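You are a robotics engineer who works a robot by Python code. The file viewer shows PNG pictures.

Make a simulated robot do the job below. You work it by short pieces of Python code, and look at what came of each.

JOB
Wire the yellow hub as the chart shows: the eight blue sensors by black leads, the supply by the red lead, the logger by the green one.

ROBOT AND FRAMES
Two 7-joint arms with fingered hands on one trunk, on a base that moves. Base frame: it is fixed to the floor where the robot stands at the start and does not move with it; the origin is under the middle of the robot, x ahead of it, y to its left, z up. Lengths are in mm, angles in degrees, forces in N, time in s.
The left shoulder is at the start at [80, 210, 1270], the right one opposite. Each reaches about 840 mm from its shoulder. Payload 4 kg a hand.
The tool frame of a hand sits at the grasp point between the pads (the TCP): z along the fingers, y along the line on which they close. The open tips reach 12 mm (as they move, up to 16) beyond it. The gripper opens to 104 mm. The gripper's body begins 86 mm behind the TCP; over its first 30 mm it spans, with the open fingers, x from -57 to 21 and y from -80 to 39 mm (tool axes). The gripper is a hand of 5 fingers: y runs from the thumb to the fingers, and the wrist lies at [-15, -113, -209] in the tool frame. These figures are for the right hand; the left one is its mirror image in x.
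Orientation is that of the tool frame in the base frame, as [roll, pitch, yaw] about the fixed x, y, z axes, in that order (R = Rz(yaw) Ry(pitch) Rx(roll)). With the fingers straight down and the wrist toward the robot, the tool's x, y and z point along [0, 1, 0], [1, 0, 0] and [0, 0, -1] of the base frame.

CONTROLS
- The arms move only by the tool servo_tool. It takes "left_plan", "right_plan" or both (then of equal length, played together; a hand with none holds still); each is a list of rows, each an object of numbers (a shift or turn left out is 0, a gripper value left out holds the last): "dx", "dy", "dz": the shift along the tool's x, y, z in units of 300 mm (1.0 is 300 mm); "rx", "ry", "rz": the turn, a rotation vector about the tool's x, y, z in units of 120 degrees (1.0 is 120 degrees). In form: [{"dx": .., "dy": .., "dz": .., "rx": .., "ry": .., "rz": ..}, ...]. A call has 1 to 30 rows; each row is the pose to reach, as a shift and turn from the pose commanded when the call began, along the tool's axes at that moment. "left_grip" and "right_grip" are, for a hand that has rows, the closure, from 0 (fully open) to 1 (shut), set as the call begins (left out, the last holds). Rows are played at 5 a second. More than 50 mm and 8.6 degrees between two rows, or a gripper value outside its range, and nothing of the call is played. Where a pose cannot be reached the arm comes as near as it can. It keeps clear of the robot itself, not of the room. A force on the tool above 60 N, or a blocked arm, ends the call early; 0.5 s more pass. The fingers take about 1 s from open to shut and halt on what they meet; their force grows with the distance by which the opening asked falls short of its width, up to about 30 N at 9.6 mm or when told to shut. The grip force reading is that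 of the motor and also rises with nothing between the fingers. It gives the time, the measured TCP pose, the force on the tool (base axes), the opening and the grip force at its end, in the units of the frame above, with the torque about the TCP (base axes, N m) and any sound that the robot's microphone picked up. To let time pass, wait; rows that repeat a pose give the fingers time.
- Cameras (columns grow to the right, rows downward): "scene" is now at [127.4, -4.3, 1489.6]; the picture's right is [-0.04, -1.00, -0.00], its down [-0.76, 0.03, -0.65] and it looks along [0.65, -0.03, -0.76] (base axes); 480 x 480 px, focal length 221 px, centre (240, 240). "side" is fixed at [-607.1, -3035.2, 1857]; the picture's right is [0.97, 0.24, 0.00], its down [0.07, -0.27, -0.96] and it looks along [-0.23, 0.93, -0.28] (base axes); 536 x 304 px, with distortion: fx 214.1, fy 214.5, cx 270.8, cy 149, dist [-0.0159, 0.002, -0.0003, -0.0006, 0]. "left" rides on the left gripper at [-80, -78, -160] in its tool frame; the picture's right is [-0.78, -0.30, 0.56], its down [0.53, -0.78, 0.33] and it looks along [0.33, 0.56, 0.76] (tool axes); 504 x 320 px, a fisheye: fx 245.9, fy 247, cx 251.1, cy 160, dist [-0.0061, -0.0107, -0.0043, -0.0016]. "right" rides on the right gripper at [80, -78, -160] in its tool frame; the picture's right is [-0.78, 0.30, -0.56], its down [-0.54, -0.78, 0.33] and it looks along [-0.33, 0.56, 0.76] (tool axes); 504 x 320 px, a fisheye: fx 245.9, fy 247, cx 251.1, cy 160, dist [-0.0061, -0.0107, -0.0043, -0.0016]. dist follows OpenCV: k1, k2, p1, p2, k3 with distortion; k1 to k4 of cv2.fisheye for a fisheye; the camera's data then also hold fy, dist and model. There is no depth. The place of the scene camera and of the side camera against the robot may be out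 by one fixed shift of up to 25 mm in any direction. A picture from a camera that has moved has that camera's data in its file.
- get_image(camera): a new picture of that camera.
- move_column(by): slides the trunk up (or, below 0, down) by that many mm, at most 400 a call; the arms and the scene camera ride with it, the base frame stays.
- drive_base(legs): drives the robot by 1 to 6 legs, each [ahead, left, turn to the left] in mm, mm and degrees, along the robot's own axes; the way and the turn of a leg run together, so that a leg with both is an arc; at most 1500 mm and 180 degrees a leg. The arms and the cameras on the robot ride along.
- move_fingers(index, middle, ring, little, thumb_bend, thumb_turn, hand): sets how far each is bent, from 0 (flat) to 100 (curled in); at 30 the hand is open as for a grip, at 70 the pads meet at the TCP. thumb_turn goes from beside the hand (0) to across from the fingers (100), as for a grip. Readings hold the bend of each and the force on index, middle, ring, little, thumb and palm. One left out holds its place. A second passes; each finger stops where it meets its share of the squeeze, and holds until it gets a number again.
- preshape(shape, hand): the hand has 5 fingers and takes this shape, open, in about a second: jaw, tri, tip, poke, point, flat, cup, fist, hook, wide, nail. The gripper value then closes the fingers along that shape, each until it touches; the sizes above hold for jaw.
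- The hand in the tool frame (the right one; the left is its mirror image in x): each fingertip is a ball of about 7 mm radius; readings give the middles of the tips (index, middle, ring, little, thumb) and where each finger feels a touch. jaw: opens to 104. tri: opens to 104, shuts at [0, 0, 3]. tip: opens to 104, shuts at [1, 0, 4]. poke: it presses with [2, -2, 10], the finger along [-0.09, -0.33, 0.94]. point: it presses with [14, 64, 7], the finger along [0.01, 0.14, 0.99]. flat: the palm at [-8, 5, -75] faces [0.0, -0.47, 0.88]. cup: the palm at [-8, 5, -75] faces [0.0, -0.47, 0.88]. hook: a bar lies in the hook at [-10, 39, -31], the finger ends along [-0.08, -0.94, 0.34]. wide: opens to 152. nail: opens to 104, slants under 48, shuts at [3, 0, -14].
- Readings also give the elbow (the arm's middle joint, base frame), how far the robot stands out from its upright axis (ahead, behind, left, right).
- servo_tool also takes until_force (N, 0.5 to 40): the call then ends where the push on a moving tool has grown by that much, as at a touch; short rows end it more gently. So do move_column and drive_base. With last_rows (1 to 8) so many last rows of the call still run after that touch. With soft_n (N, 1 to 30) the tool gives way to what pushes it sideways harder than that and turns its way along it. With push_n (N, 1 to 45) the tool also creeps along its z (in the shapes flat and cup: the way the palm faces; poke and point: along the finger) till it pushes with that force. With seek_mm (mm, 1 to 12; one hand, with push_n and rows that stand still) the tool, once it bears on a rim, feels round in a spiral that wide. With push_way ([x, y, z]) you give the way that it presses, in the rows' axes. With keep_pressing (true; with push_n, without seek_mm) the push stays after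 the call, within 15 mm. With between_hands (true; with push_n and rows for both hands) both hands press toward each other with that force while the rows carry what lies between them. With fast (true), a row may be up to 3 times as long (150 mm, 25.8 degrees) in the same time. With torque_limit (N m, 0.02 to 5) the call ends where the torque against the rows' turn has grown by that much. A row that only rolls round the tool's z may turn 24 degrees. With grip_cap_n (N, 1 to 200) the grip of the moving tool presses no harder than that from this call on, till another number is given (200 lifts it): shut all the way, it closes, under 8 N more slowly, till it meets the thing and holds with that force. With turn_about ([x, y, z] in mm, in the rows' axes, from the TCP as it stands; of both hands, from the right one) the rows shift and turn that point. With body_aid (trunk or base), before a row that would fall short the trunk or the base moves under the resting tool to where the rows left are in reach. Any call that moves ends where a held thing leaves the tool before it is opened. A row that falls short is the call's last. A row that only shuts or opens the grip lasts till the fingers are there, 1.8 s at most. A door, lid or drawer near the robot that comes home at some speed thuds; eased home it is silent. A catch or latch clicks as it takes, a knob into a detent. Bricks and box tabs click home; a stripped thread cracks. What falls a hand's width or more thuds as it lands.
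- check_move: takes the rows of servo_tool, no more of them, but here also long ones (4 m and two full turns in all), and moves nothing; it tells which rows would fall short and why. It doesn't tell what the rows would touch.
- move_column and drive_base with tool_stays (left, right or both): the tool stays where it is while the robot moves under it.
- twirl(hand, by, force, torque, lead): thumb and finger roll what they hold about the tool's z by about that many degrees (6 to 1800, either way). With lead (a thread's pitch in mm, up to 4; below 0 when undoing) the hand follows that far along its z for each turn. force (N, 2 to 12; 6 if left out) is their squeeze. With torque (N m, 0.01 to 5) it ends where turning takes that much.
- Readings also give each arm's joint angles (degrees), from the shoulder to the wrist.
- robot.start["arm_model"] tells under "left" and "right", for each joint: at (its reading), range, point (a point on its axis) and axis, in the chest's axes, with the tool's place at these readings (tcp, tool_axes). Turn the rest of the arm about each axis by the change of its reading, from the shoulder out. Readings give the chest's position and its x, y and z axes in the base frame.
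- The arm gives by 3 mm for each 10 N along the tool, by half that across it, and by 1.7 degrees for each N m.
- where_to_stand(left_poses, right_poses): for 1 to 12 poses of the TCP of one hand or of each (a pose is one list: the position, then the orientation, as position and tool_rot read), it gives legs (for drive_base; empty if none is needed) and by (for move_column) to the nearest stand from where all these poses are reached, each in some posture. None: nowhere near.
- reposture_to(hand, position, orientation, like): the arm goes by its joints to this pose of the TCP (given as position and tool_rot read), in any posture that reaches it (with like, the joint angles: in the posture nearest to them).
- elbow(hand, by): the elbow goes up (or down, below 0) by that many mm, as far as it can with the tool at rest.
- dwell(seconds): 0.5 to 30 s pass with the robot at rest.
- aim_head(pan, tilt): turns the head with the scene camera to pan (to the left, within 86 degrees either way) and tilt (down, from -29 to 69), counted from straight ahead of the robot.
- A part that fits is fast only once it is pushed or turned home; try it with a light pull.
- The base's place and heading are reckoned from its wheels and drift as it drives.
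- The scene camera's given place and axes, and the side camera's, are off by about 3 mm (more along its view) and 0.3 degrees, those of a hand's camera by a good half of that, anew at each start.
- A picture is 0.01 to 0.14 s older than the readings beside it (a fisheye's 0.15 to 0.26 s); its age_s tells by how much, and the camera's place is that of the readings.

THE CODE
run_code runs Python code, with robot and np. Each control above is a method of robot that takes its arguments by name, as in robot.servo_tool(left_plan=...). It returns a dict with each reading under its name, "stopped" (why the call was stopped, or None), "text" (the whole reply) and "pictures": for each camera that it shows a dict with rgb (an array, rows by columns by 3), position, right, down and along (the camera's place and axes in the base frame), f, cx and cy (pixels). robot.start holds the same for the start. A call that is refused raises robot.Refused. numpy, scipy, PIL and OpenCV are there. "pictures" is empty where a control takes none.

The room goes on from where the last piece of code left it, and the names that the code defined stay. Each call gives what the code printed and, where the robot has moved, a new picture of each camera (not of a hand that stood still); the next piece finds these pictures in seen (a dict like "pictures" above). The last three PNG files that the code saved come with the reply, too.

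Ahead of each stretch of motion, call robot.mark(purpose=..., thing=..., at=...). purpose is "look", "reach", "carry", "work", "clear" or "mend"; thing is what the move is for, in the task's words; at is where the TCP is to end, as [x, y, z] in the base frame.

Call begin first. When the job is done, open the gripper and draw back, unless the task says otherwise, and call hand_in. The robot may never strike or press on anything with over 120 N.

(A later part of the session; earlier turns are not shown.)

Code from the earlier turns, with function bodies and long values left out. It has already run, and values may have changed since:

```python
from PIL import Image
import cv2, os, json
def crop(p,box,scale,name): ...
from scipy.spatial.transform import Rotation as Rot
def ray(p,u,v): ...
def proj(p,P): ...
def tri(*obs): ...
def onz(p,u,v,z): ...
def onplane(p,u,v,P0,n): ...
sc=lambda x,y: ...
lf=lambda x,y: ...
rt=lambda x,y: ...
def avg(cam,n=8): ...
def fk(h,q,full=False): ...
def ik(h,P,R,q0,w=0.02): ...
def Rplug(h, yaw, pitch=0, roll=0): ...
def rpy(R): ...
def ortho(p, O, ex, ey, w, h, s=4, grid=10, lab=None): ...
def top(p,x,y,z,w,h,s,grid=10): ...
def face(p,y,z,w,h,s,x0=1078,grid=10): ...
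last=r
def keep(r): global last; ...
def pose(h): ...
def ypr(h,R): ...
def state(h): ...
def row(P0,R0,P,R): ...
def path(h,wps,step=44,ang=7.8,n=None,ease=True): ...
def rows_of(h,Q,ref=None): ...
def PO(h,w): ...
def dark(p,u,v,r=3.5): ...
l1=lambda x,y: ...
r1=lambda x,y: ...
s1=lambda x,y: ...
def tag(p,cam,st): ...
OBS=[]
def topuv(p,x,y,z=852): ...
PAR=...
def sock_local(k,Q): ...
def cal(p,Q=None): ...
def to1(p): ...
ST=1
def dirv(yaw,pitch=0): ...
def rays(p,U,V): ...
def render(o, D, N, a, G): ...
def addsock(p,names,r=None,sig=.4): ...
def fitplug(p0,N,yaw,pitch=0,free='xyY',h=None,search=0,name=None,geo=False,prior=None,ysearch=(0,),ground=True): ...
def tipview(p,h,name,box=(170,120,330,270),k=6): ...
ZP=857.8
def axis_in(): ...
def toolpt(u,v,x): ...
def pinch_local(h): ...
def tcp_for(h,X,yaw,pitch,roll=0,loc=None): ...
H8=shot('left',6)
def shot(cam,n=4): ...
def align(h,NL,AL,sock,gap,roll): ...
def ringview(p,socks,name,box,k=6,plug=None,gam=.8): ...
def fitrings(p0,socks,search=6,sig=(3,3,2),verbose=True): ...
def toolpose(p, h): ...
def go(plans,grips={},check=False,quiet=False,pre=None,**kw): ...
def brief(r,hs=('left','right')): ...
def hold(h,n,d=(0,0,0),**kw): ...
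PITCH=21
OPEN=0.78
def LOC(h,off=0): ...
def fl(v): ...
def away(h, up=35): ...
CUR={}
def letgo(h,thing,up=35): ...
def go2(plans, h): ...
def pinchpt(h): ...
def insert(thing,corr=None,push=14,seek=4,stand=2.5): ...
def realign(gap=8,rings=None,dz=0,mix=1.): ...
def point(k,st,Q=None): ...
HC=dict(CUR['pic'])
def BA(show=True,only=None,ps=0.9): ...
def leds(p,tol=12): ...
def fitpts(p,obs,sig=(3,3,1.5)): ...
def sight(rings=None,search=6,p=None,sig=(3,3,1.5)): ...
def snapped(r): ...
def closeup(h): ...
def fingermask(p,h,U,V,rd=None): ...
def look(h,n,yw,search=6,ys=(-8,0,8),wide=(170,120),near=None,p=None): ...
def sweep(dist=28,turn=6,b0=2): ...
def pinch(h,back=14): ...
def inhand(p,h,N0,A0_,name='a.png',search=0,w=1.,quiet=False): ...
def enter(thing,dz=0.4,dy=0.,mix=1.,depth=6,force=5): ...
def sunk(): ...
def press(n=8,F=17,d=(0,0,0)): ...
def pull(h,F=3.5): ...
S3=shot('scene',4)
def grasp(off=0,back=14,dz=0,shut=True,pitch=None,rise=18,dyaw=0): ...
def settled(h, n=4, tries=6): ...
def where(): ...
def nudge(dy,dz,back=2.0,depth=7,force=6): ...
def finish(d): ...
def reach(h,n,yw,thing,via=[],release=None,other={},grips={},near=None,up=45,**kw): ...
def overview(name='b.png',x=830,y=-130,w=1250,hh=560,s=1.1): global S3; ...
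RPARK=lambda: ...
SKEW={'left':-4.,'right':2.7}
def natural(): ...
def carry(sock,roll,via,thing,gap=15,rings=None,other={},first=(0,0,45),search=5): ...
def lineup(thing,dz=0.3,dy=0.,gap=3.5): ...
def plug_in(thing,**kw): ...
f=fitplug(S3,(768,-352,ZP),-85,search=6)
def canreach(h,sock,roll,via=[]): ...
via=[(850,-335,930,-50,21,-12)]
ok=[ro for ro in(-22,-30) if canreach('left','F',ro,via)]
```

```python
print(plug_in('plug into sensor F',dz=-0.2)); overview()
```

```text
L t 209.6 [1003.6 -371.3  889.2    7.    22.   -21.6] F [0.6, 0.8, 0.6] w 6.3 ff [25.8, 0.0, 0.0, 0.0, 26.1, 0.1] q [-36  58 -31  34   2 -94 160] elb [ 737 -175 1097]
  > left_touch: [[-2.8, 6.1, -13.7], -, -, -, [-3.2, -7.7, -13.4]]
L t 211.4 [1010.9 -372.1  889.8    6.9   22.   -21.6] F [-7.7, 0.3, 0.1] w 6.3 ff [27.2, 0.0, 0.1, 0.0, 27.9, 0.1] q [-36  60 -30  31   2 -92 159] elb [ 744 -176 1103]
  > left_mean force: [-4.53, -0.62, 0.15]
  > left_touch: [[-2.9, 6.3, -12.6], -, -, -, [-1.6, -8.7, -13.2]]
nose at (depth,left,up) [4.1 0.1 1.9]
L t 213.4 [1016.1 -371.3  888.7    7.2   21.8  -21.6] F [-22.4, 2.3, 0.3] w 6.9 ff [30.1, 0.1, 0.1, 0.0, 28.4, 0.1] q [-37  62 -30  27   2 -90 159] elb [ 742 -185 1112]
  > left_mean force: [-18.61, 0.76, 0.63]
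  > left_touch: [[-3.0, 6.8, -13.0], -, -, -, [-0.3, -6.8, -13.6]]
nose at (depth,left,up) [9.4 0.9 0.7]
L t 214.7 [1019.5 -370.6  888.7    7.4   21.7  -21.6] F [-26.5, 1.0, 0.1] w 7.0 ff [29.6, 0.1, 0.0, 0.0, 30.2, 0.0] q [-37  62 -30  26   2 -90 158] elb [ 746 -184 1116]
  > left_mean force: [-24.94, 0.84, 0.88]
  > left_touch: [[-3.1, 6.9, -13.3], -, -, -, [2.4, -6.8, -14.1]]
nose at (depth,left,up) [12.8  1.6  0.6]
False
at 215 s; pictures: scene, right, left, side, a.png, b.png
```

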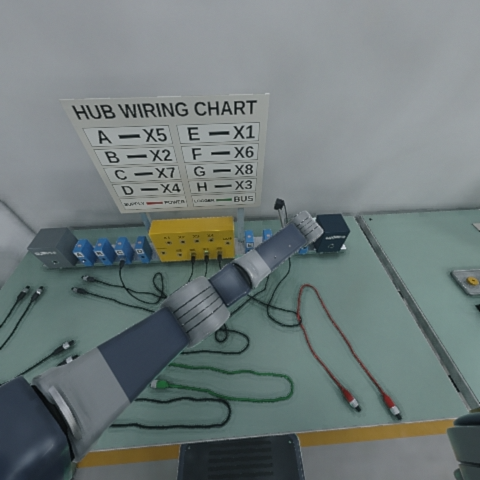

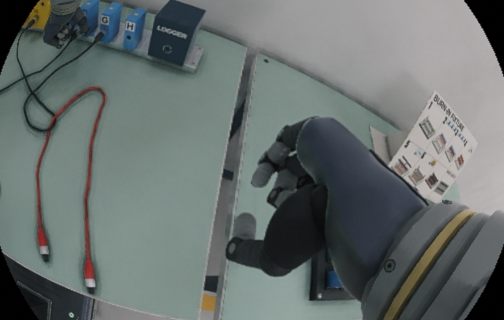

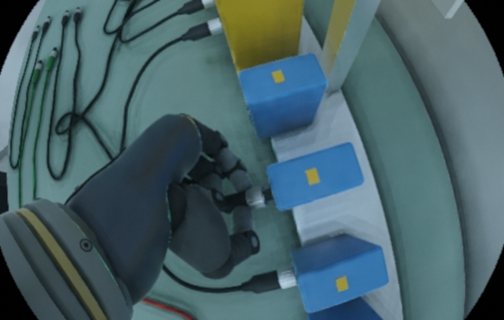

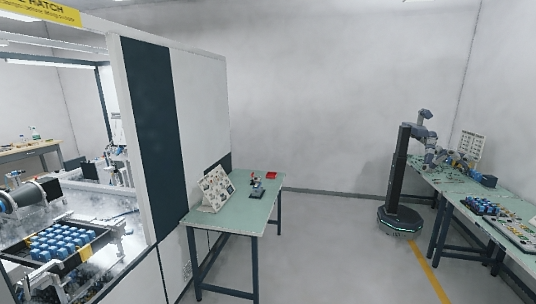

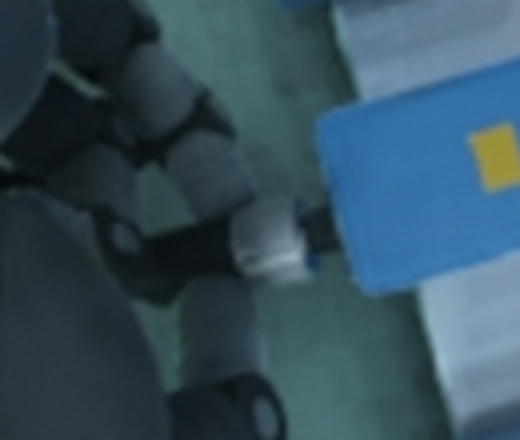

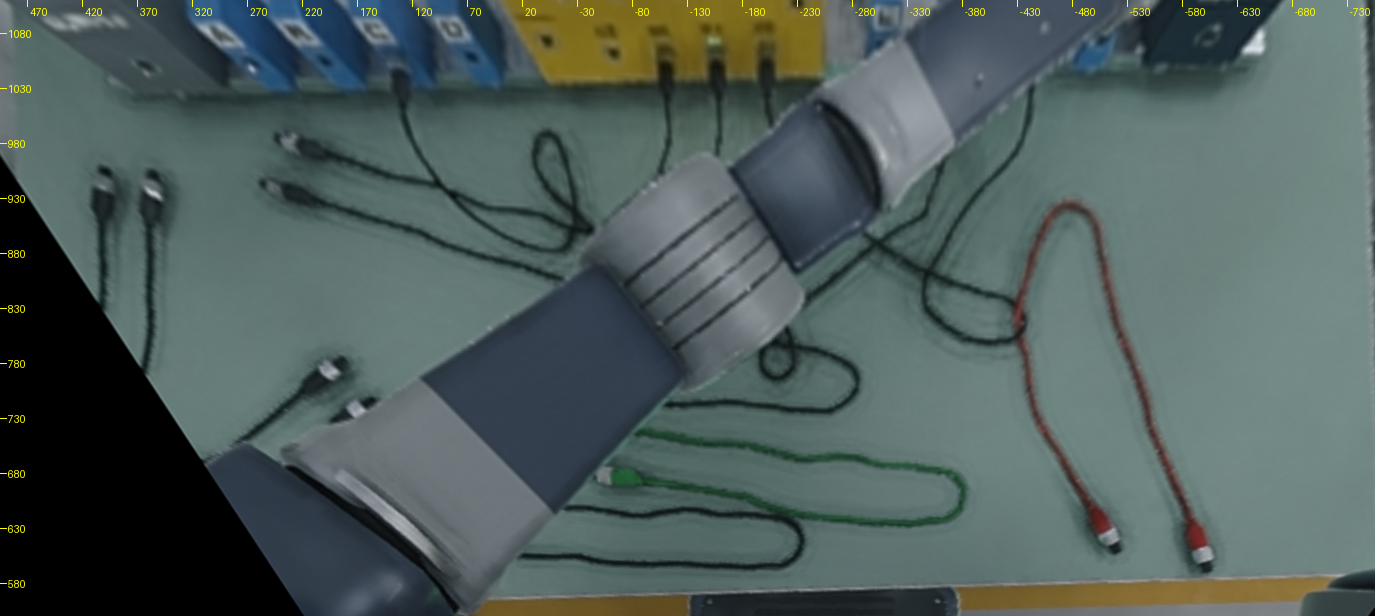

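```python
pL=shot('left',2); pR=shot('right',4)
robot.mark(purpose='mend',thing='plug in the mouth of sensor F',at=fl(pose('left')[0]-axis_in()*7))
ax=axis_in(); hold('left',4,d=[-ax*6,-ax*12,-ax*15]); sunk()
pL2=settled('left',4); pR2=shot('right',4)
def two(pa,pb,box,k,name):
    ims=[np.array(Image.fromarray(np.clip(255*(p['rgb']/255.)**.7,0,255).astype(np.uint8)).crop(box).resize(((box[2]-box[0])*k,(box[3]-box[1])*k),Image.BICUBIC)) for p in(pa,pb)]
    Image.fromarray(np.hstack(ims)).save(name)
two(pL,pL2,(215,160,295,235),8,'a.png'); two(pR,pR2,(45,5,115,65),9,'b.png')
```

```text
L t 215.6 [1016.3 -371.3  889.     7.    22.1  -21.9] F [-2.3, -0.2, -0.4] w 6.3 ff [29.6, 0.0, 0.0, 0.0, 32.0, 0.0] q [-36  60 -30  30   2 -92 159] elb [ 742 -176 1106]
  > left_touch: [[-3.1, 6.7, -13.0], -, -, -, [0.0, -7.2, -12.8]]
nose at (depth,left,up) [9.5 0.9 1.1]
at 216 s; pictures: scene, right, side, a.png, b.png
```

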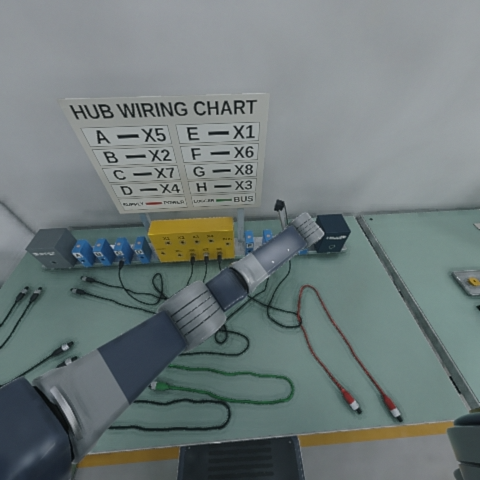

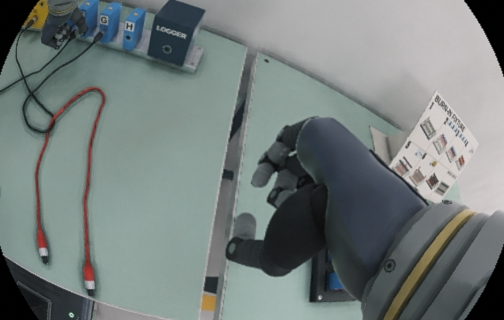

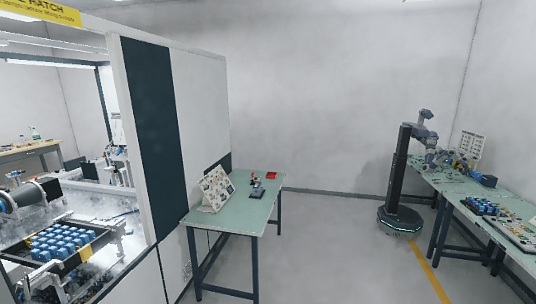

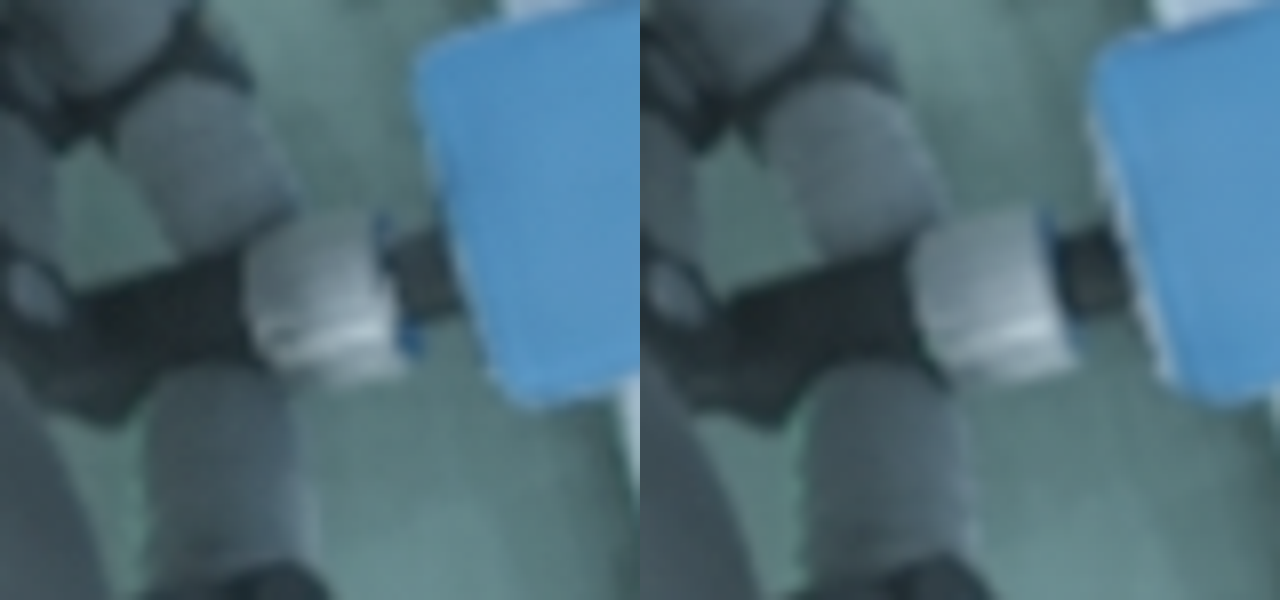

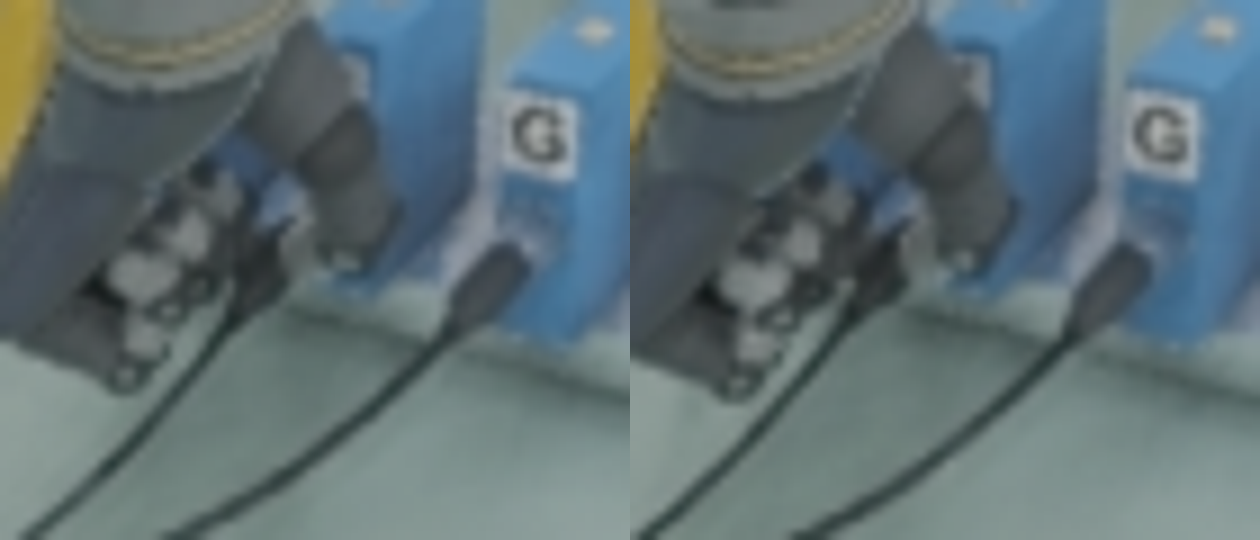

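```python
hold('left',3,d=[-ax*7,-ax*15,-ax*20])
p=settled('left',6); q=fitpts(p,leds(p)); CUR['pic']=q
P,R=toolpose(q,'left'); C=CUR['NL2']-13*CUR['AL2']; res=[]
for le in(0,12,22):
    A=np.array([-np.cos(np.radians(le)),-.08,np.sin(np.radians(le))]); A/=np.linalg.norm(A)
    res.append(inhand(q,'left',C+10*A,A,name='%s.png'%'abc'[len(res)],w=.5))
```

```text
L t 217.2 [ 996.4 -370.7  887.5    7.    22.   -21.7] F [0.2, -0.5, -0.1] w 7.0 ff [15.3, 0.1, 0.0, 0.1, 15.6, 0.0] q [-36  56 -30  37   1 -95 160] elb [ 734 -169 1090]
  > left_touch: [[-4.0, 6.5, -13.6], -, -, -, [0.7, -6.7, -14.3]]
camera shift [-1.4  1.2 -0.6] ['lE', 'lF', 'lG'] rms px 0.30
nut [1004.8 -366.6  902.6] yaw -0.9 pitch 10.4 | tool nut [-13.3  -3.4 -10.3] tip [-28.6  -6.5  -6.1] lean 14.9 skew -11.4
nut [1004.8 -366.6  903.3] yaw -1.1 pitch 10.5 | tool nut [-13.5  -3.7 -10.8] tip [-28.8  -6.8  -6.7] lean 14.8 skew -11.6
nut [1004.7 -366.6  903.2] yaw -1.1 pitch 8.2 | tool nut [-13.3  -3.6 -10.8] tip [-28.5  -6.5  -6. ] lean 17.0 skew -10.9
at 218 s; pictures: scene, left, side, a.png, b.png, c.png
```

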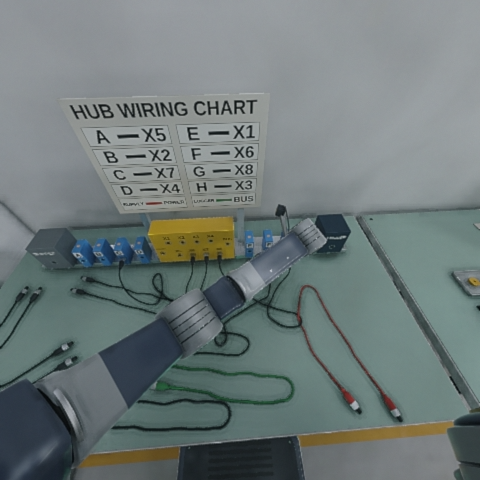

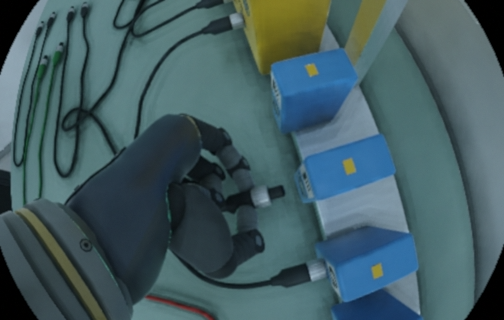

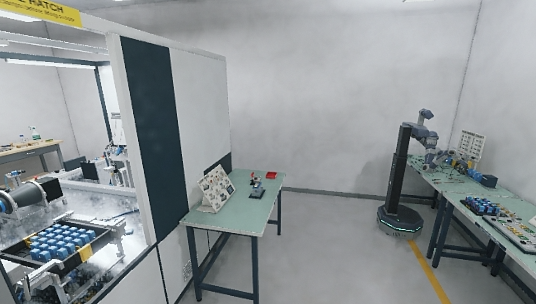

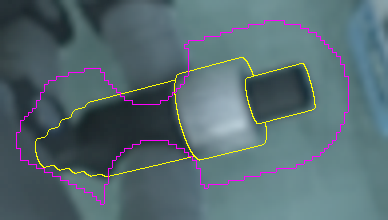

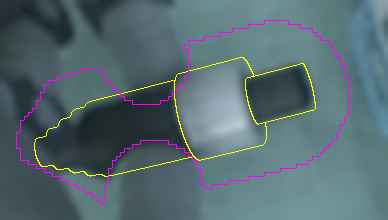

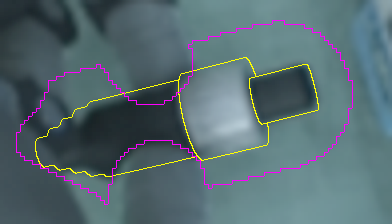

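```python
def setdown(h,x,y,yw,thing,via=[]):
    w=tcp_for(h,(x,y,858.5),yw,PITCH,loc=LOC(h)); robot.mark(purpose='mend',thing=thing,at=fl(w))
    go({h:list(via)+[w+np.r_[0,0,20,0,0,0],w]},step=18,ang=6)
    hold(h,3,grip=OPEN); look(h,np.array([x,y,0])+11*dirv(yw),yw,search=6,p=settled(h))
setdown('left',960,-335,0,'regrip of the plug for sensor F')
```

```text
L t 219.7 [ 962.3 -334.4  845.6    0.2   21.1   -0.3] F [-0.1, 0.2, -0.2] w 7.2 ff [15.6, 0.0, 0.0, 0.1, 15.4, 0.1] q [-42  57 -36  24  -4 -99 156] elb [ 718 -193 1092]
  > left_touch: [[-3.0, 7.0, -13.3], -, -, -, [0.6, -7.7, -14.4]]
L t 221.5 [ 962.2 -334.7  845.4    0.4   21.1   -0.4] F [0.8, -0.1, -0.2] w 23.2 ff [0.0, 0.0, 0.1, 0.0, 0.0, 0.0] q [-42  57 -36  24  -4 -99 156] elb [ 719 -193 1091]
  > left_mean force: [0.02, -0.15, 0.31]
plug (array([ 973.9, -338.8,  857.8]), -2.619422591221227, 0.0)
at 222 s; pictures: scene, left, side, a.png
```

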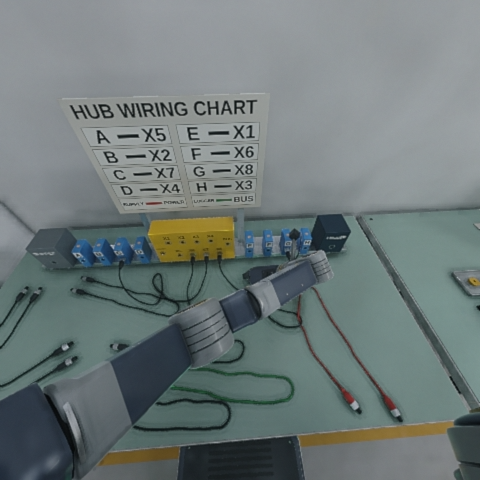

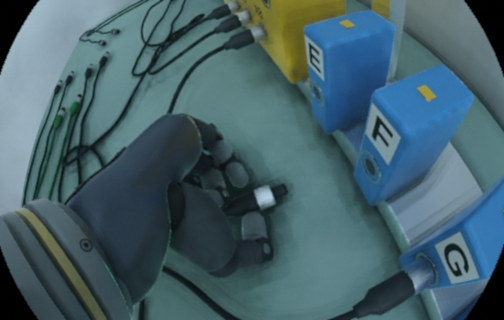

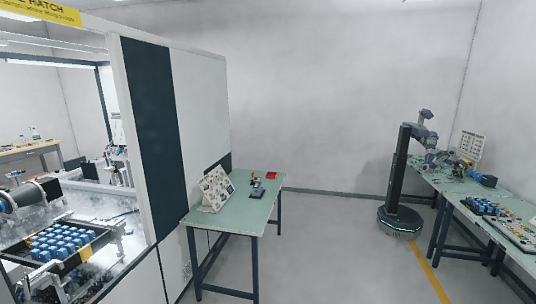

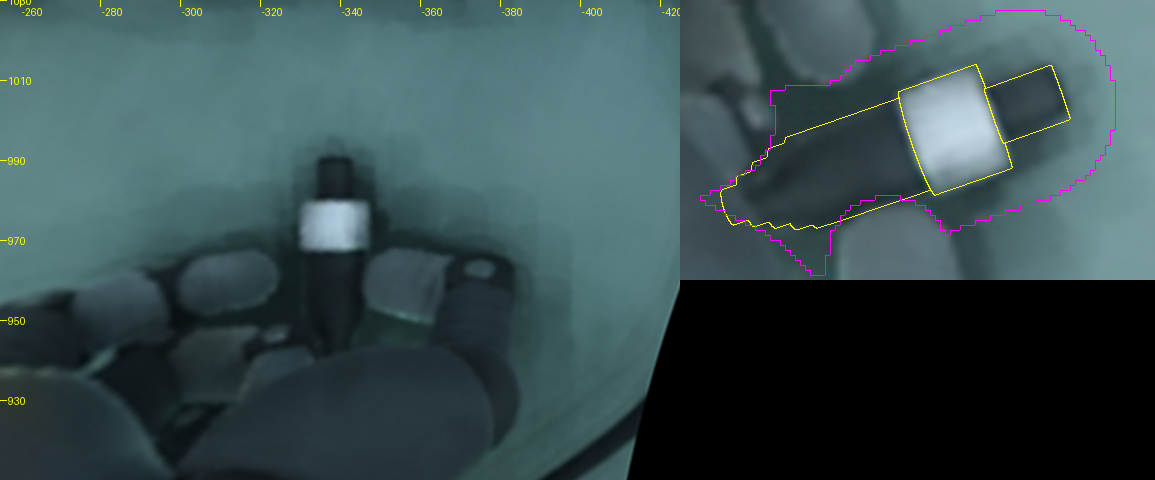

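```python
pc=CUR['pic']; 
for p in (pc,p,pL2):
    o=leds(p); print([k for k,u,v in o],end=' ')
    for k,u,v in o: OBS.append((p,k,u,v,.35))
addsock(pc,['E','F'])
for k,u,v in leds(H8): OBS.append((H8,k,u,v,.35))
old=PAR['c_left'].copy(); BA()
for p in (pc,HC,pL2): 
    q=fitpts(p,leds(p)); print([(k,np.round(np.array([u,v])-proj(cal(q),point(k,1)),2).tolist()) for k,u,v in leds(p)])
```

```text
['lE', 'lF'] ['lE', 'lF', 'lG'] ['lE', 'lF', 'lG'] E [316.   92.4] -> [-2.5  0.6]; F [368.  166.2] -> [1.8 0.3]; 
c_left [1.79, 1.3, 3.9, -0.21, 0.09, 0.07] +- [0.77, 0.69, 0.94, 0.11, 0.11, 0.08]
c_right [0.25, -0.85, -0.91, -0.07, 0.26, 0.15] +- [0.76, 0.75, 0.95, 0.09, 0.09, 0.08]
c_scene [0.08, 0.03, 1.11, -0.04, -0.1, 0.22] +- [1.98, 1.99, 3.99, 0.17, 0.17, 0.11]
shift [8.27, -4.2, -13.15] +- [3.7, 3.27, 4.0]
s0 [5.93, -1.81, -0.13] +- [1.66, 1.12, 0.18]
plane [1028.1, 1.46] +- [0.67, 0.08]
znut [857.99] +- [0.4]
pan [-131.89, 903.49, 61.93, 173.51, 42.8, 62.68] +- [0.59, 0.95, 0.16, 0.35, 0.18, 0.35]
POWER [103.91, 918.4] +- [0.74, 1.28]
BUS [-103.78, 948.5] +- [0.37, 0.95]
SUP [449.0, 904.13] +- [1.92, 2.11]
LOG [-448.55, 904.02] +- [0.86, 1.41]
dz [0.09, 0.08, -0.18] +- [0.42, 0.56, 1.58]
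hub [74.73, 53.53] +- [0.58, 0.53]
led [23.41, -0.16, 45.12] +- [0.23, 0.15, 0.25]
[('l', 16, [-0.1, 0.0, 0.3], 0.18), ('s', 24, [-0.1, -0.4, -0.0], 0.22), ('r', 11, [-2.2, -0.1, -0.6], 0.38), ('l', 9, [-0.7, -0.3, -1.2], 0.25), ('r', 7, [0.5, -0.0, 0.7], 0.34), ('s', 20, [0.1, 0.4, -0.0], 0.17), ('r', 12, [0.4, 0.9, -0.1], 0.09), ('r', 10, [-0.6, 0.1, 0.1], 0.09), ('r', 8, [0.2, 0.1, 0.1], 0.08), ('r', 8, [-0.2, -0.6, 0.4], 0.11), ('r', 11, [1.2, 0.3, -0.0], 0.08), ('l', 7, [0.2, 0.4, 0.9], 0.09), ('r', 4, [0.5, -1.0, -0.1], 0.13), ('l', 4, [0.2, 0.2, -0.3], 0.63), ('l', 6, [0.4, -1.2, 0.8], 0.15), ('l', 4, [1.0, 0.5, -1.1], 0.92), ('l', 3, [-1.0, 0.5, 0.2], 0.13), ('l', 3, [-0.1, 0.2, -1.1], 0.18)]
camera shift [ 0.5  0.3 -0.8] ['lE', 'lF'] rms px 0.10
[('lE', [-0.12, 0.12]), ('lF', [0.1, -0.08])]
camera shift [ 0.4  0.3 -0.8] ['lA', 'lB', 'lC', 'lD'] rms px 0.67
[('lA', [1.27, -0.1]), ('lB', [0.79, -0.14]), ('lC', [-0.15, -0.09]), ('lD', [-1.09, 0.27])]
camera shift [-0.1  0.2 -1.2] ['lE', 'lF', 'lG'] rms px 0.17
[('lE', [-0.25, 0.1]), ('lF', [-0.01, -0.06]), ('lG', [0.3, 0.01])]
at 222 s; pictures: none, as the robot has not moved
```

```python
OBS[:]=[o for o in OBS if not(o[0] is pc and o[1] in('E','F'))]; BA(show=False); print(PAR['c_left'].round(2).tolist())
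q=fitpts(pc,leds(pc)); ringview(q,['F','E'],'b.png',(295,60,405,195),k=6); Image.open('b.png').save('d.png')
q2=fitrings(q,['E','F'],search=3)
look('left',CUR['n'],CUR['yw'],p=pc,search=0)
if grasp(rise=1,back=13):
    print('on the bench:',end=' '); G_NL,G_AL=inhand(CUR['gpic'],'left',CUR['NL'],CUR['AL'],name=None)
    carry('F',-22,[],'plug of the black lead to sensor F',first=(-6,-3,30))
Image.open('d.png').save('c.png'); os.remove('d.png')
```

```text
[1.73, 0.97, 3.75, -0.27, 0.06, 0.06]
camera shift [ 0.5  0.3 -0.8] ['lE', 'lF'] rms px 0.14
camera shift [-0.2 -0.1  0.3] {'E': 0.29, 'F': 0.76}
plug (array([ 973.9, -338.4,  857.8]), -2.3386900904498837, 0.0)
L t 222.1 [ 963.9 -337.4  843.2   -2.8   21.1    0. ] F [0.7, -0.1, 3.2] w 23.2 ff [0.2, 0.1, 0.0, 0.0, 1.8, 0.0] q [-42  55 -38  26  -5 -98 154] elb [ 716 -190 1085]
  > left_touch: [-, -, -, -, [1.8, -21.4, -7.8]]
L t 223.8 [ 963.2 -337.6  843.7   -2.7   21.1    0. ] F [-1.0, -0.3, 3.5] w 11.2 ff [5.8, 0.1, 0.0, 0.0, 6.1, 0.0] q [-42  55 -37  26  -5 -98 154] elb [ 718 -189 1086]
  > left_mean force: [-0.24, -0.04, 2.85]
  > left_touch: [[-2.2, 8.7, -12.7], -, -, -, [-2.6, -10.0, -12.4]]
in hand: nut [-16.   -0.2  -9.7] skew -6.8
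on the bench: nut [ 975.6 -339.3  858.5] yaw -4.4 pitch -1.0 | tool nut [-15.8  -1.1  -9.8] tip [-30.8  -1.5  -3.7] lean 22.1 skew -1.7
L t 226.1 [ 992.5 -371.4  887.9    5.5   19.4  -21.7] F [0.0, -0.2, -0.6] w 9.3 ff [13.5, 0.0, 0.0, 0.0, 13.4, 0.0] q [-36  56 -27  38   0 -96 156] elb [ 731 -170 1085]
  > left_touch: [[-2.9, 7.8, -13.6], -, -, -, [-2.6, -8.4, -14.6]]
camera shift [-0.3 -0.4 -0.6] ['lE', 'lF', 'lG'] rms px 0.20
nut [1003.6 -367.5  901. ] yaw 1.3 pitch -2.8 | tool nut [-15.4  -1.5  -9.3] tip [-30.3  -2.3  -2.8] lean 23.6 skew -3.0
tip - socket (along,left,up) [-14.7   0.3  -3.2]
at 226 s; pictures: scene, left, side, a.png, c.png
```

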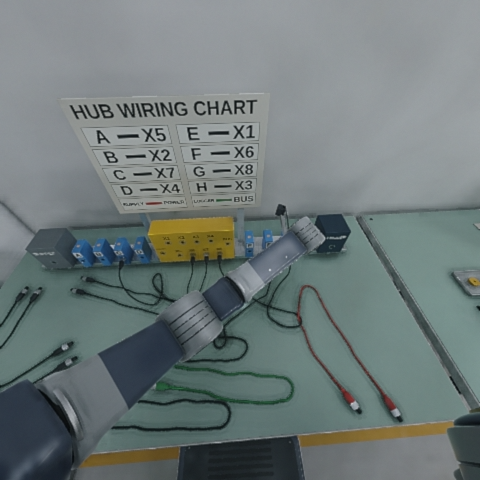

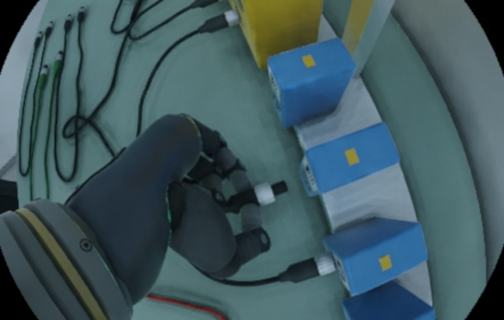

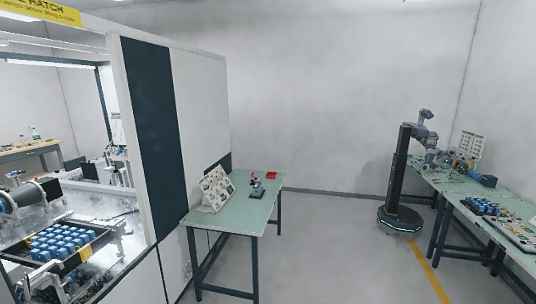

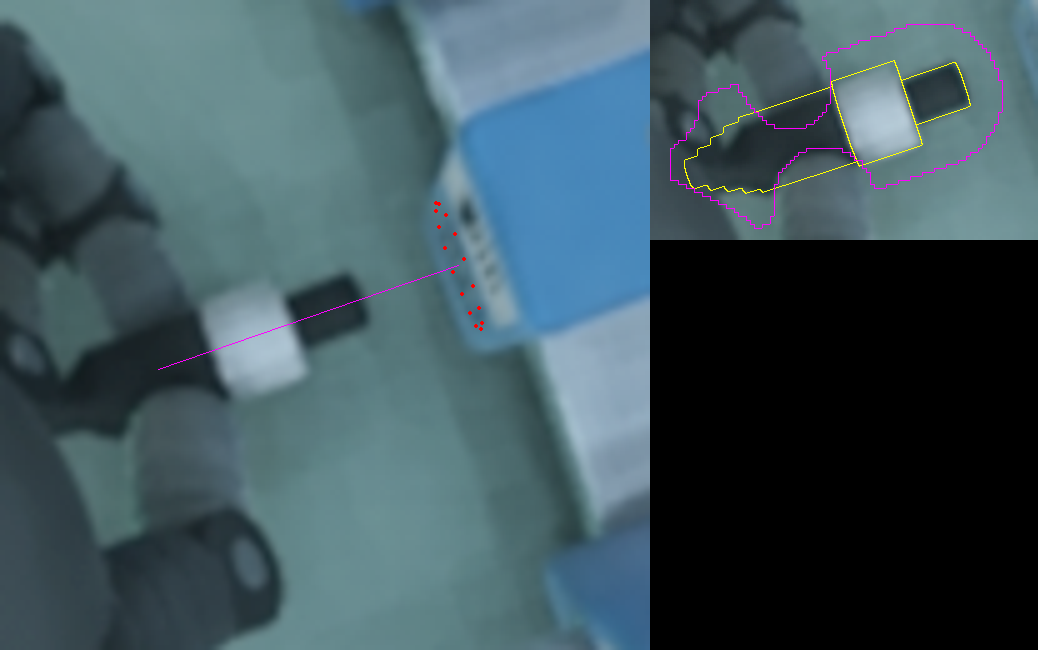

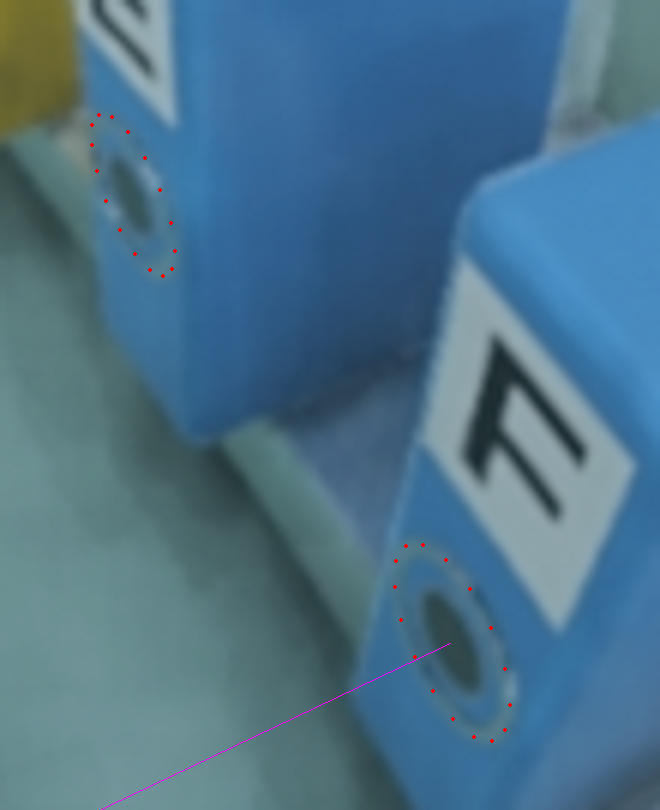

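```python
def locate(n=4):
    h,sock=CUR['h'],CUR['sock']; p=shot(h,n)
    o=leds(p) if sock[0]!='X' and sock not in('BUS','POWER') else []
    q=fitpts(p,o) if len(o)>=2 else fitrings(p,CUR.get('rings') or [sock],search=2)
    P,R=toolpose(q,h); ax=axis_in(); ey=np.cross([0,0,1],ax); e=P+R@CUR['tipL']-point(sock,ST); return q,np.array([e@ax,e@ey,e[2]])
def plug_in(thing,dz=-.4,dy=0.,recheck=True):
    h=CUR['h']; ax=axis_in(); ey=np.cross([0,0,1],ax); lineup(thing,dz=dz,dy=dy,gap=5); c=np.zeros(3)
    if recheck:
        q,e=locate(); print('after line-up',e); c=np.clip(-(e[1]-dy),-2,2)*ey*.85+np.array([0,0,np.clip(-(e[2]-dz),-2,2)*.6])
    hold(h,7,d=c,push_n=8,way=ax); d=sunk(); CUR['pull']=0
    if d>5.3: return finish(d)
    closeup(h); return False
def finish(d=9):
    CUR['pull']=0
    if not press(8,23):
        if sunk()>8: closeup(CUR['h']); return False
    closeup(CUR['h']); return CUR['pull']>1.5
print(plug_in('plug into sensor F',dz=-.6))
```

```text
L t 226.9 [1001.9 -373.1  889.2    4.5   22.4  -21.8] F [0.2, -0.9, -0.5] w 9.3 ff [12.3, 0.1, 0.0, 0.1, 12.1, 0.0] q [-36  56 -28  37  -1 -94 157] elb [ 732 -171 1090]
  > left_touch: [[-3.9, 7.0, -14.1], -, -, -, [-2.8, -8.0, -14.6]]
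camera shift [-2.8  0.8  1.2] ['lE', 'lF', 'lG'] rms px 0.12
after line-up [-7.7  0.1 -0.3]
L t 228.5 [1009.4 -372.6  888.4    4.6   22.2  -21.7] F [-6.9, 0.1, -1.1] w 9.2 ff [24.2, 0.0, 0.1, 0.1, 24.3, 0.0] q [-36  58 -28  34  -1 -92 157] elb [ 734 -173 1097]
  > left_mean force: [-4.77, 0.46, -0.24]
  > left_touch: [[-1.9, 7.3, -13.7], -, -, -, [-3.2, -8.1, -14.3]]
nose at (depth,left,up) [ 1.6 -1.2 -1. ]
False
at 229 s; pictures: scene, left, side, a.png
```

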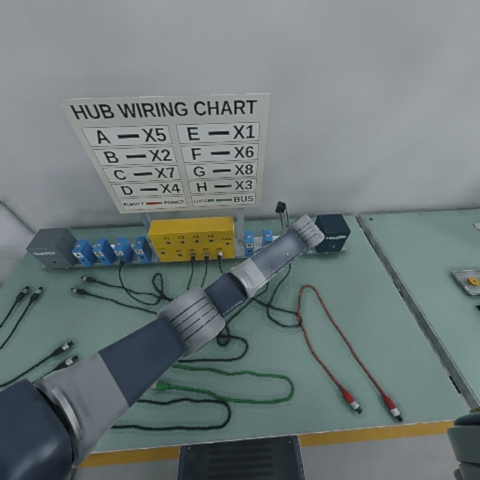

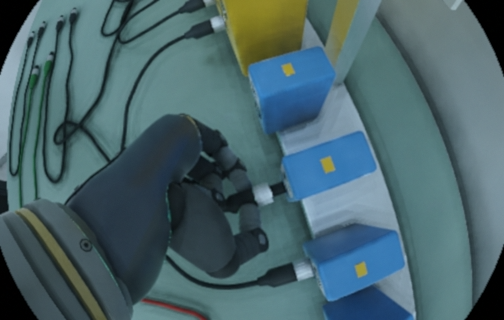

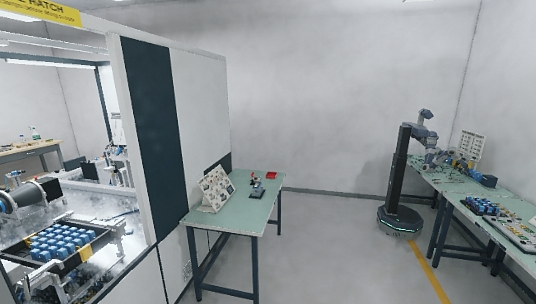

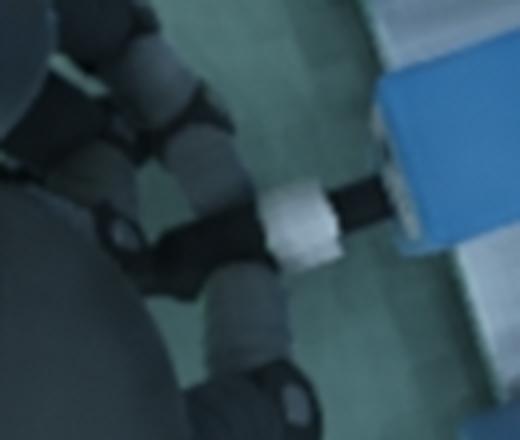

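```python
def peck(dy,dz,F=8):
    h=CUR['h']; ax=axis_in(); ey=np.cross([0,0,1],ax); c=ey*dy+np.array([0,0,dz]); b=-np.array(last[h+'_ft_force'])@ax/1.55+2
    hold(h,1,d=[-ax*b*.7+c*.2,-ax*b+c]); hold(h,6,push_n=F,way=ax); d=sunk(); CUR['pull']=0
    if d>5.3: return finish(d)
    closeup(h); return False
q,e=locate(); print(e); ringview(q,['F'],'b.png',(245,160,315,220),k=10)
print(peck(0.3,1.8))
```

```text
camera shift [-0.7  0.8  0.1] ['lE', 'lF', 'lG'] rms px 0.14
[ 0.8 -0.6 -0.4]
L t 229.4 [1004.6 -372.7  892.     4.6   22.3  -21.8] F [0.3, -0.6, 0.0] w 8.7 ff [13.6, 0.0, 0.0, 0.0, 13.3, 0.1] q [-36  57 -28  36  -1 -94 157] elb [ 733 -175 1092]
  > left_touch: [[-3.9, 7.6, -13.5], -, -, -, [-3.1, -7.7, -12.9]]
L t 231.1 [1013.2 -372.3  890.1    4.6   22.4  -21.8] F [-3.1, -1.1, -1.2] w 8.6 ff [18.9, 0.1, 0.1, 0.0, 19.5, 0.1] q [-36  58 -28  33  -1 -92 156] elb [ 738 -175 1098]
  > left_mean force: [-3.16, 0.33, -0.96]
  > left_touch: [[-4.1, 6.2, -12.4], -, -, -, [-2.5, -7.6, -14.7]]
nose at (depth,left,up) [ 5.3 -1.   0.8]
L t 232.9 [1021.4 -372.1  892.1    4.9   22.2  -21.8] F [-20.0, 2.0, 2.8] w 8.9 ff [28.7, 0.0, 0.1, 0.1, 26.9, 0.0] q [-37  61 -27  28  -1 -89 156] elb [ 741 -183 1109]
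  > left_mean force: [-14.43, 0.63, 0.74]
  > left_touch: [[-2.5, 7.0, -13.0], -, -, -, [-1.8, -6.8, -14.4]]
  > heard: snap
nose at (depth,left,up) [13.6 -0.9  2.8]
L t 234.0 [1018.7 -372.1  890.7    4.6   22.4  -21.9] F [3.9, -0.4, -0.2] w 8.0 ff [24.9, 0.1, 0.1, 0.0, 26.7, 0.0] q [-36  59 -27  33  -1 -92 156] elb [ 739 -175 1101]
  > left_mean force: [3.6, -0.87, -0.54]
  > left_touch: [[-2.2, 7.8, -13.4], -, -, -, [-2.9, -8.0, -13.6]]
pull 3.6 N, gave 2.7 mm of 15.1
True
at 234 s; pictures: scene, left, side, b.png, a.png
```

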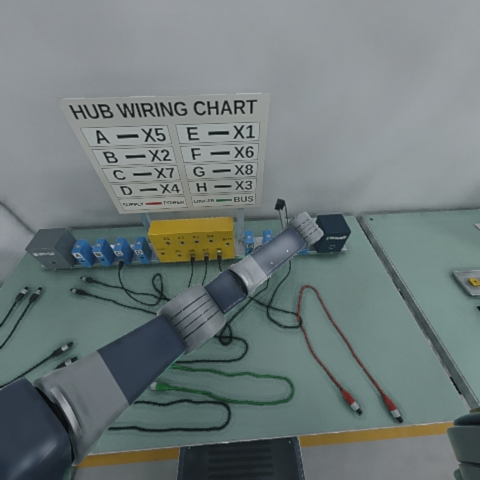

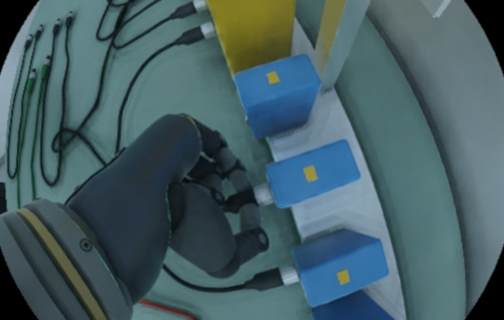

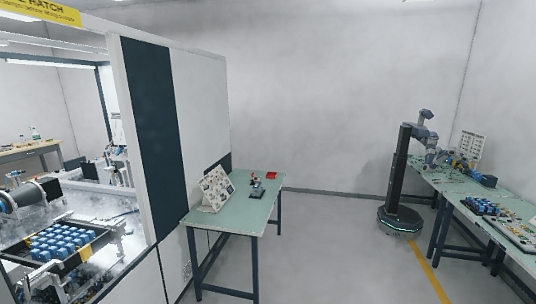

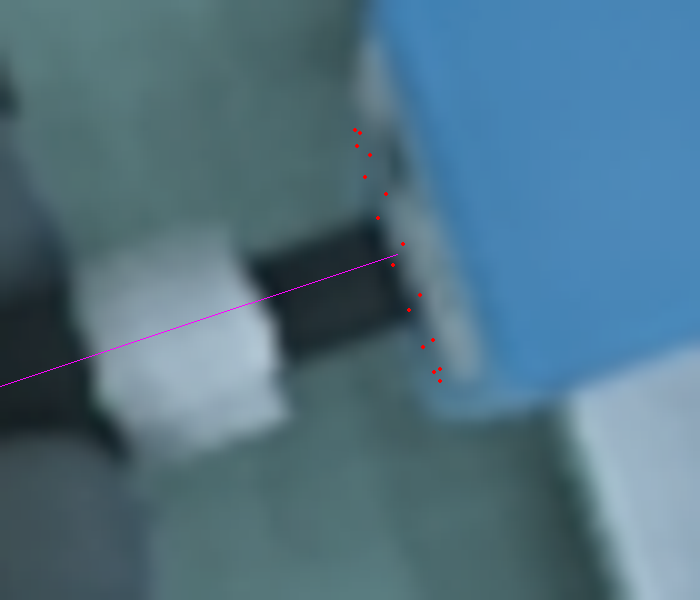

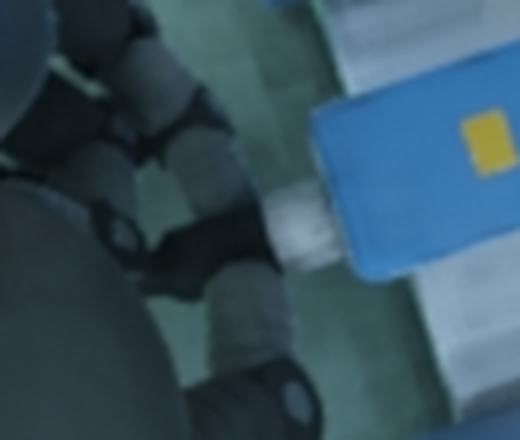

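```python
DZ=1.1
f=fitplug(S3,(738,172,ZP),-58,search=6); print(f)
reach('left',(738,172),-58,'plug of a black lead (for hub port X4)',via=[(900,-200,965,-15,21,-10),(820,60,950,-45,21,0)],release='left',near=15)
overview()
```

```text
(array([740.2, 169.4, 857.8]), -64.46719142563472, 0.0)
L t 238.5 [724.  187.5 889.5 -57.8  21.3   0.2] F [0.1, 0.2, -0.6] w 23.6 ff [0.0, 0.0, 0.0, 0.0, 0.0, 0.0] q [-10 -18  75 109  51 -78 -21] elb [436 -44 987]
plug (array([736.6, 169.8, 857.8]), -56.451852455552384, 0.0)
at 239 s; pictures: scene, left, side, a.png, b.png
```

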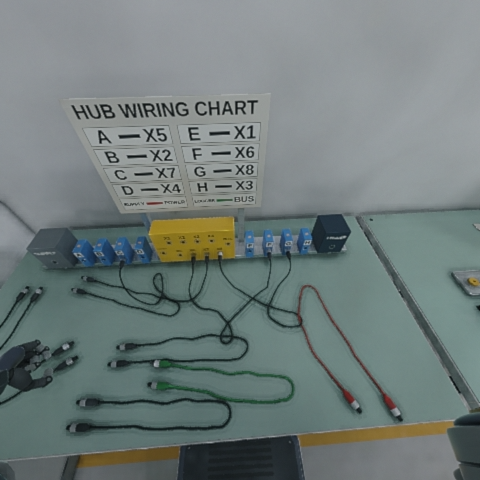

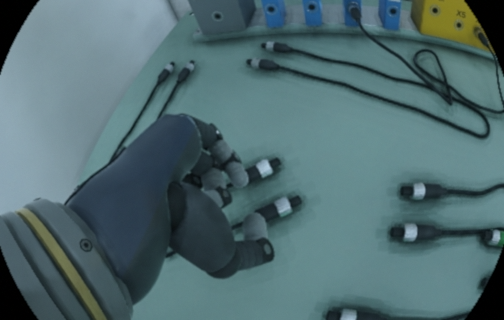

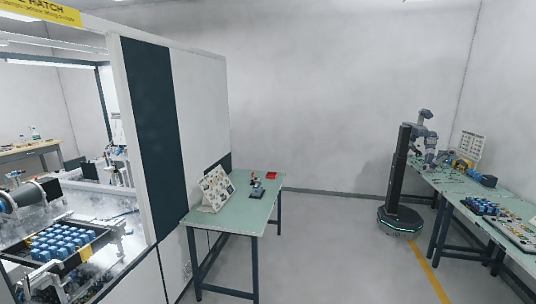

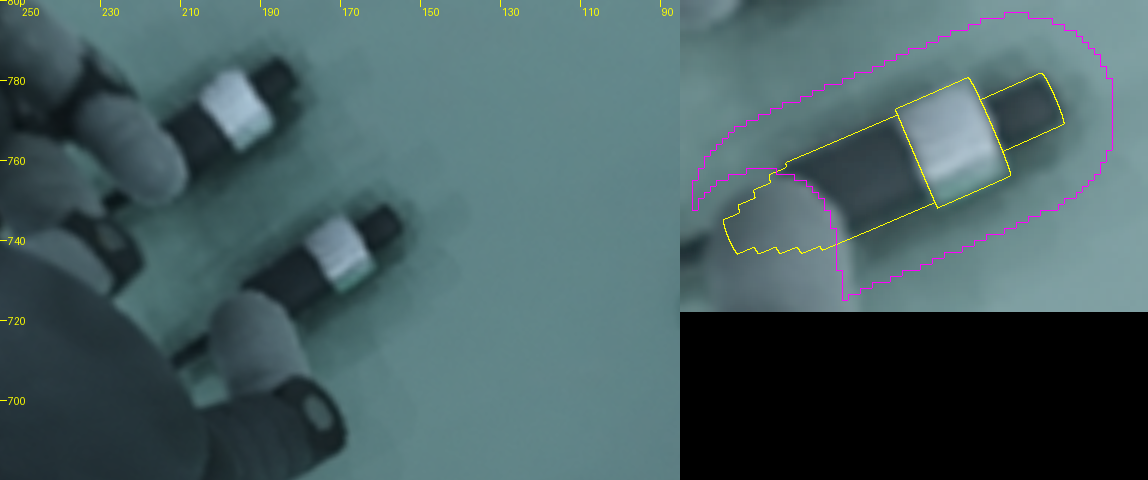

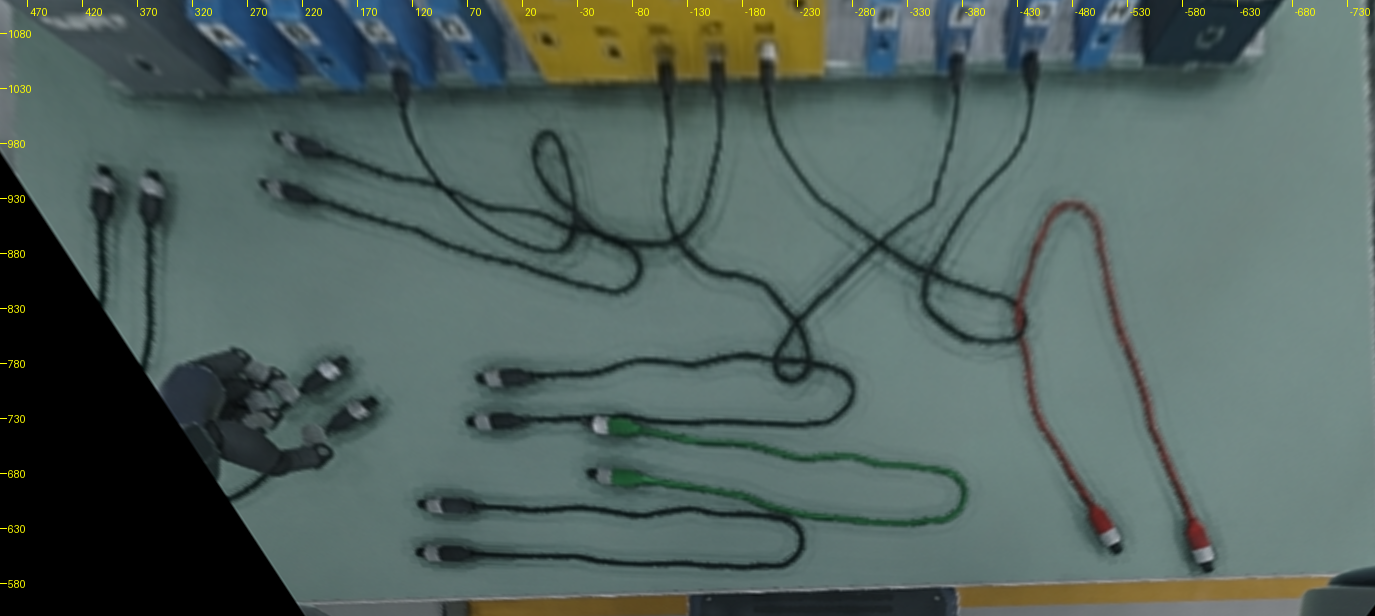

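```python
def grasp(off=0,back=13.5,dz=0,shut=True,pitch=None,rise=18,dyaw=0,slide=0):
    h,n,yw,p=CUR['h'],CUR['n'],CUR['yw'],CUR['pic']; pitch=pitch or PITCH; s=-1 if h=='right' else 1
    e=pose(h)[0]-toolpose(p,h)[0]; e[2]*=.5
    X=n-back*dirv(yw)+e; X[2]=857.4+e[2]+dz
    if slide:
        th=dirv(yw-s*90); W=[tcp_for(h,X+(0,0,22),yw,pitch,s*9,loc=LOC(h,4.5)),tcp_for(h,X+(0,0,4.5),yw,pitch,s*10,loc=LOC(h,4.5)),tcp_for(h,X+th*slide,yw-s*slide*.5,pitch,0,loc=LOC(h,4.5))]
        r=go({h:W},step=12,ang=5)
    else:
        w=tcp_for(h,X,yw+dyaw,pitch,loc=LOC(h,off)); w1=w+np.r_[0,0,rise,0,0,0]
        if rise<10: w1=(w+state(h))/2+np.r_[0,0,rise,0,0,0]
        r=go({h:[w1,w]},step=16)
    if r['stopped'] or r[h+'_ft_force'][2]>8 or not shut: print('not shut'); closeup(h); return False
    return pinch(h,back)
via=[(830,20,975,-25,21,-10)]
if canreach('left','X4',-20,via) and grasp(slide=6):
    carry('X4',-20,via,'plug of the black lead to hub port X4',rings=['X4','X3','BUS','X2'],first=(3,-3,45),gap=18)
```

```text
L t 240.6 [723.3 173.6 844.5 -59.4  21.   -0. ] F [1.5, 0.4, 6.4] w 23.6 ff [1.7, 1.2, 0.0, 0.0, 3.2, 0.1] q [ -2 -21  62 104  53 -69 -25] elb [416 -56 995]
  > left_touch: [[1.1, 14.7, -8.7], [8.5, 6.5, -24.3], -, -, [1.9, -21.2, -7.0]]
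L t 242.5 [722.9 174.5 841.5 -59.3  21.   -0.1] F [0.0, 0.7, 5.1] w 14.9 ff [3.7, 0.0, 0.0, 0.1, 2.9, 0.0] q [ -2 -21  62 104  53 -69 -25] elb [416 -54 994]
  > left_mean force: [0.1, 0.49, 2.65]
  > left_touch: [[-0.7, 13.9, -10.8], -, -, -, [-1.4, -10.5, -11.6]]
in hand: nut [-15.3   0.6 -10. ] skew -7.7
L t 246.8 [ 983.9 -193.4  949.7    5.2   19.2  -19.9] F [-0.9, 1.3, -0.6] w 10.1 ff [13.1, 0.1, 0.0, 0.0, 12.9, 0.0] q [ -46   39   26   80  -42 -106  113] elb [ 652 -171 1029]
  > left_touch: [[-4.1, 7.9, -13.5], -, -, -, [-3.7, -5.5, -15.2]]
camera shift [-0.4  0.3 -0.3] {'X4': 0.62, 'X3': 0.7, 'BUS': 0.72, 'X2': 0.58}
nut [ 995.7 -186.9  963.3] yaw 2.8 pitch -2.0 | tool nut [-15.6   0.2  -9.9] tip [-30.6  -0.3  -3.9] lean 21.9 skew -1.7
tip - socket (along,left,up) [-17.7  -0.3  -3.6]
at 248 s; pictures: scene, left, side, c.png, a.png
```

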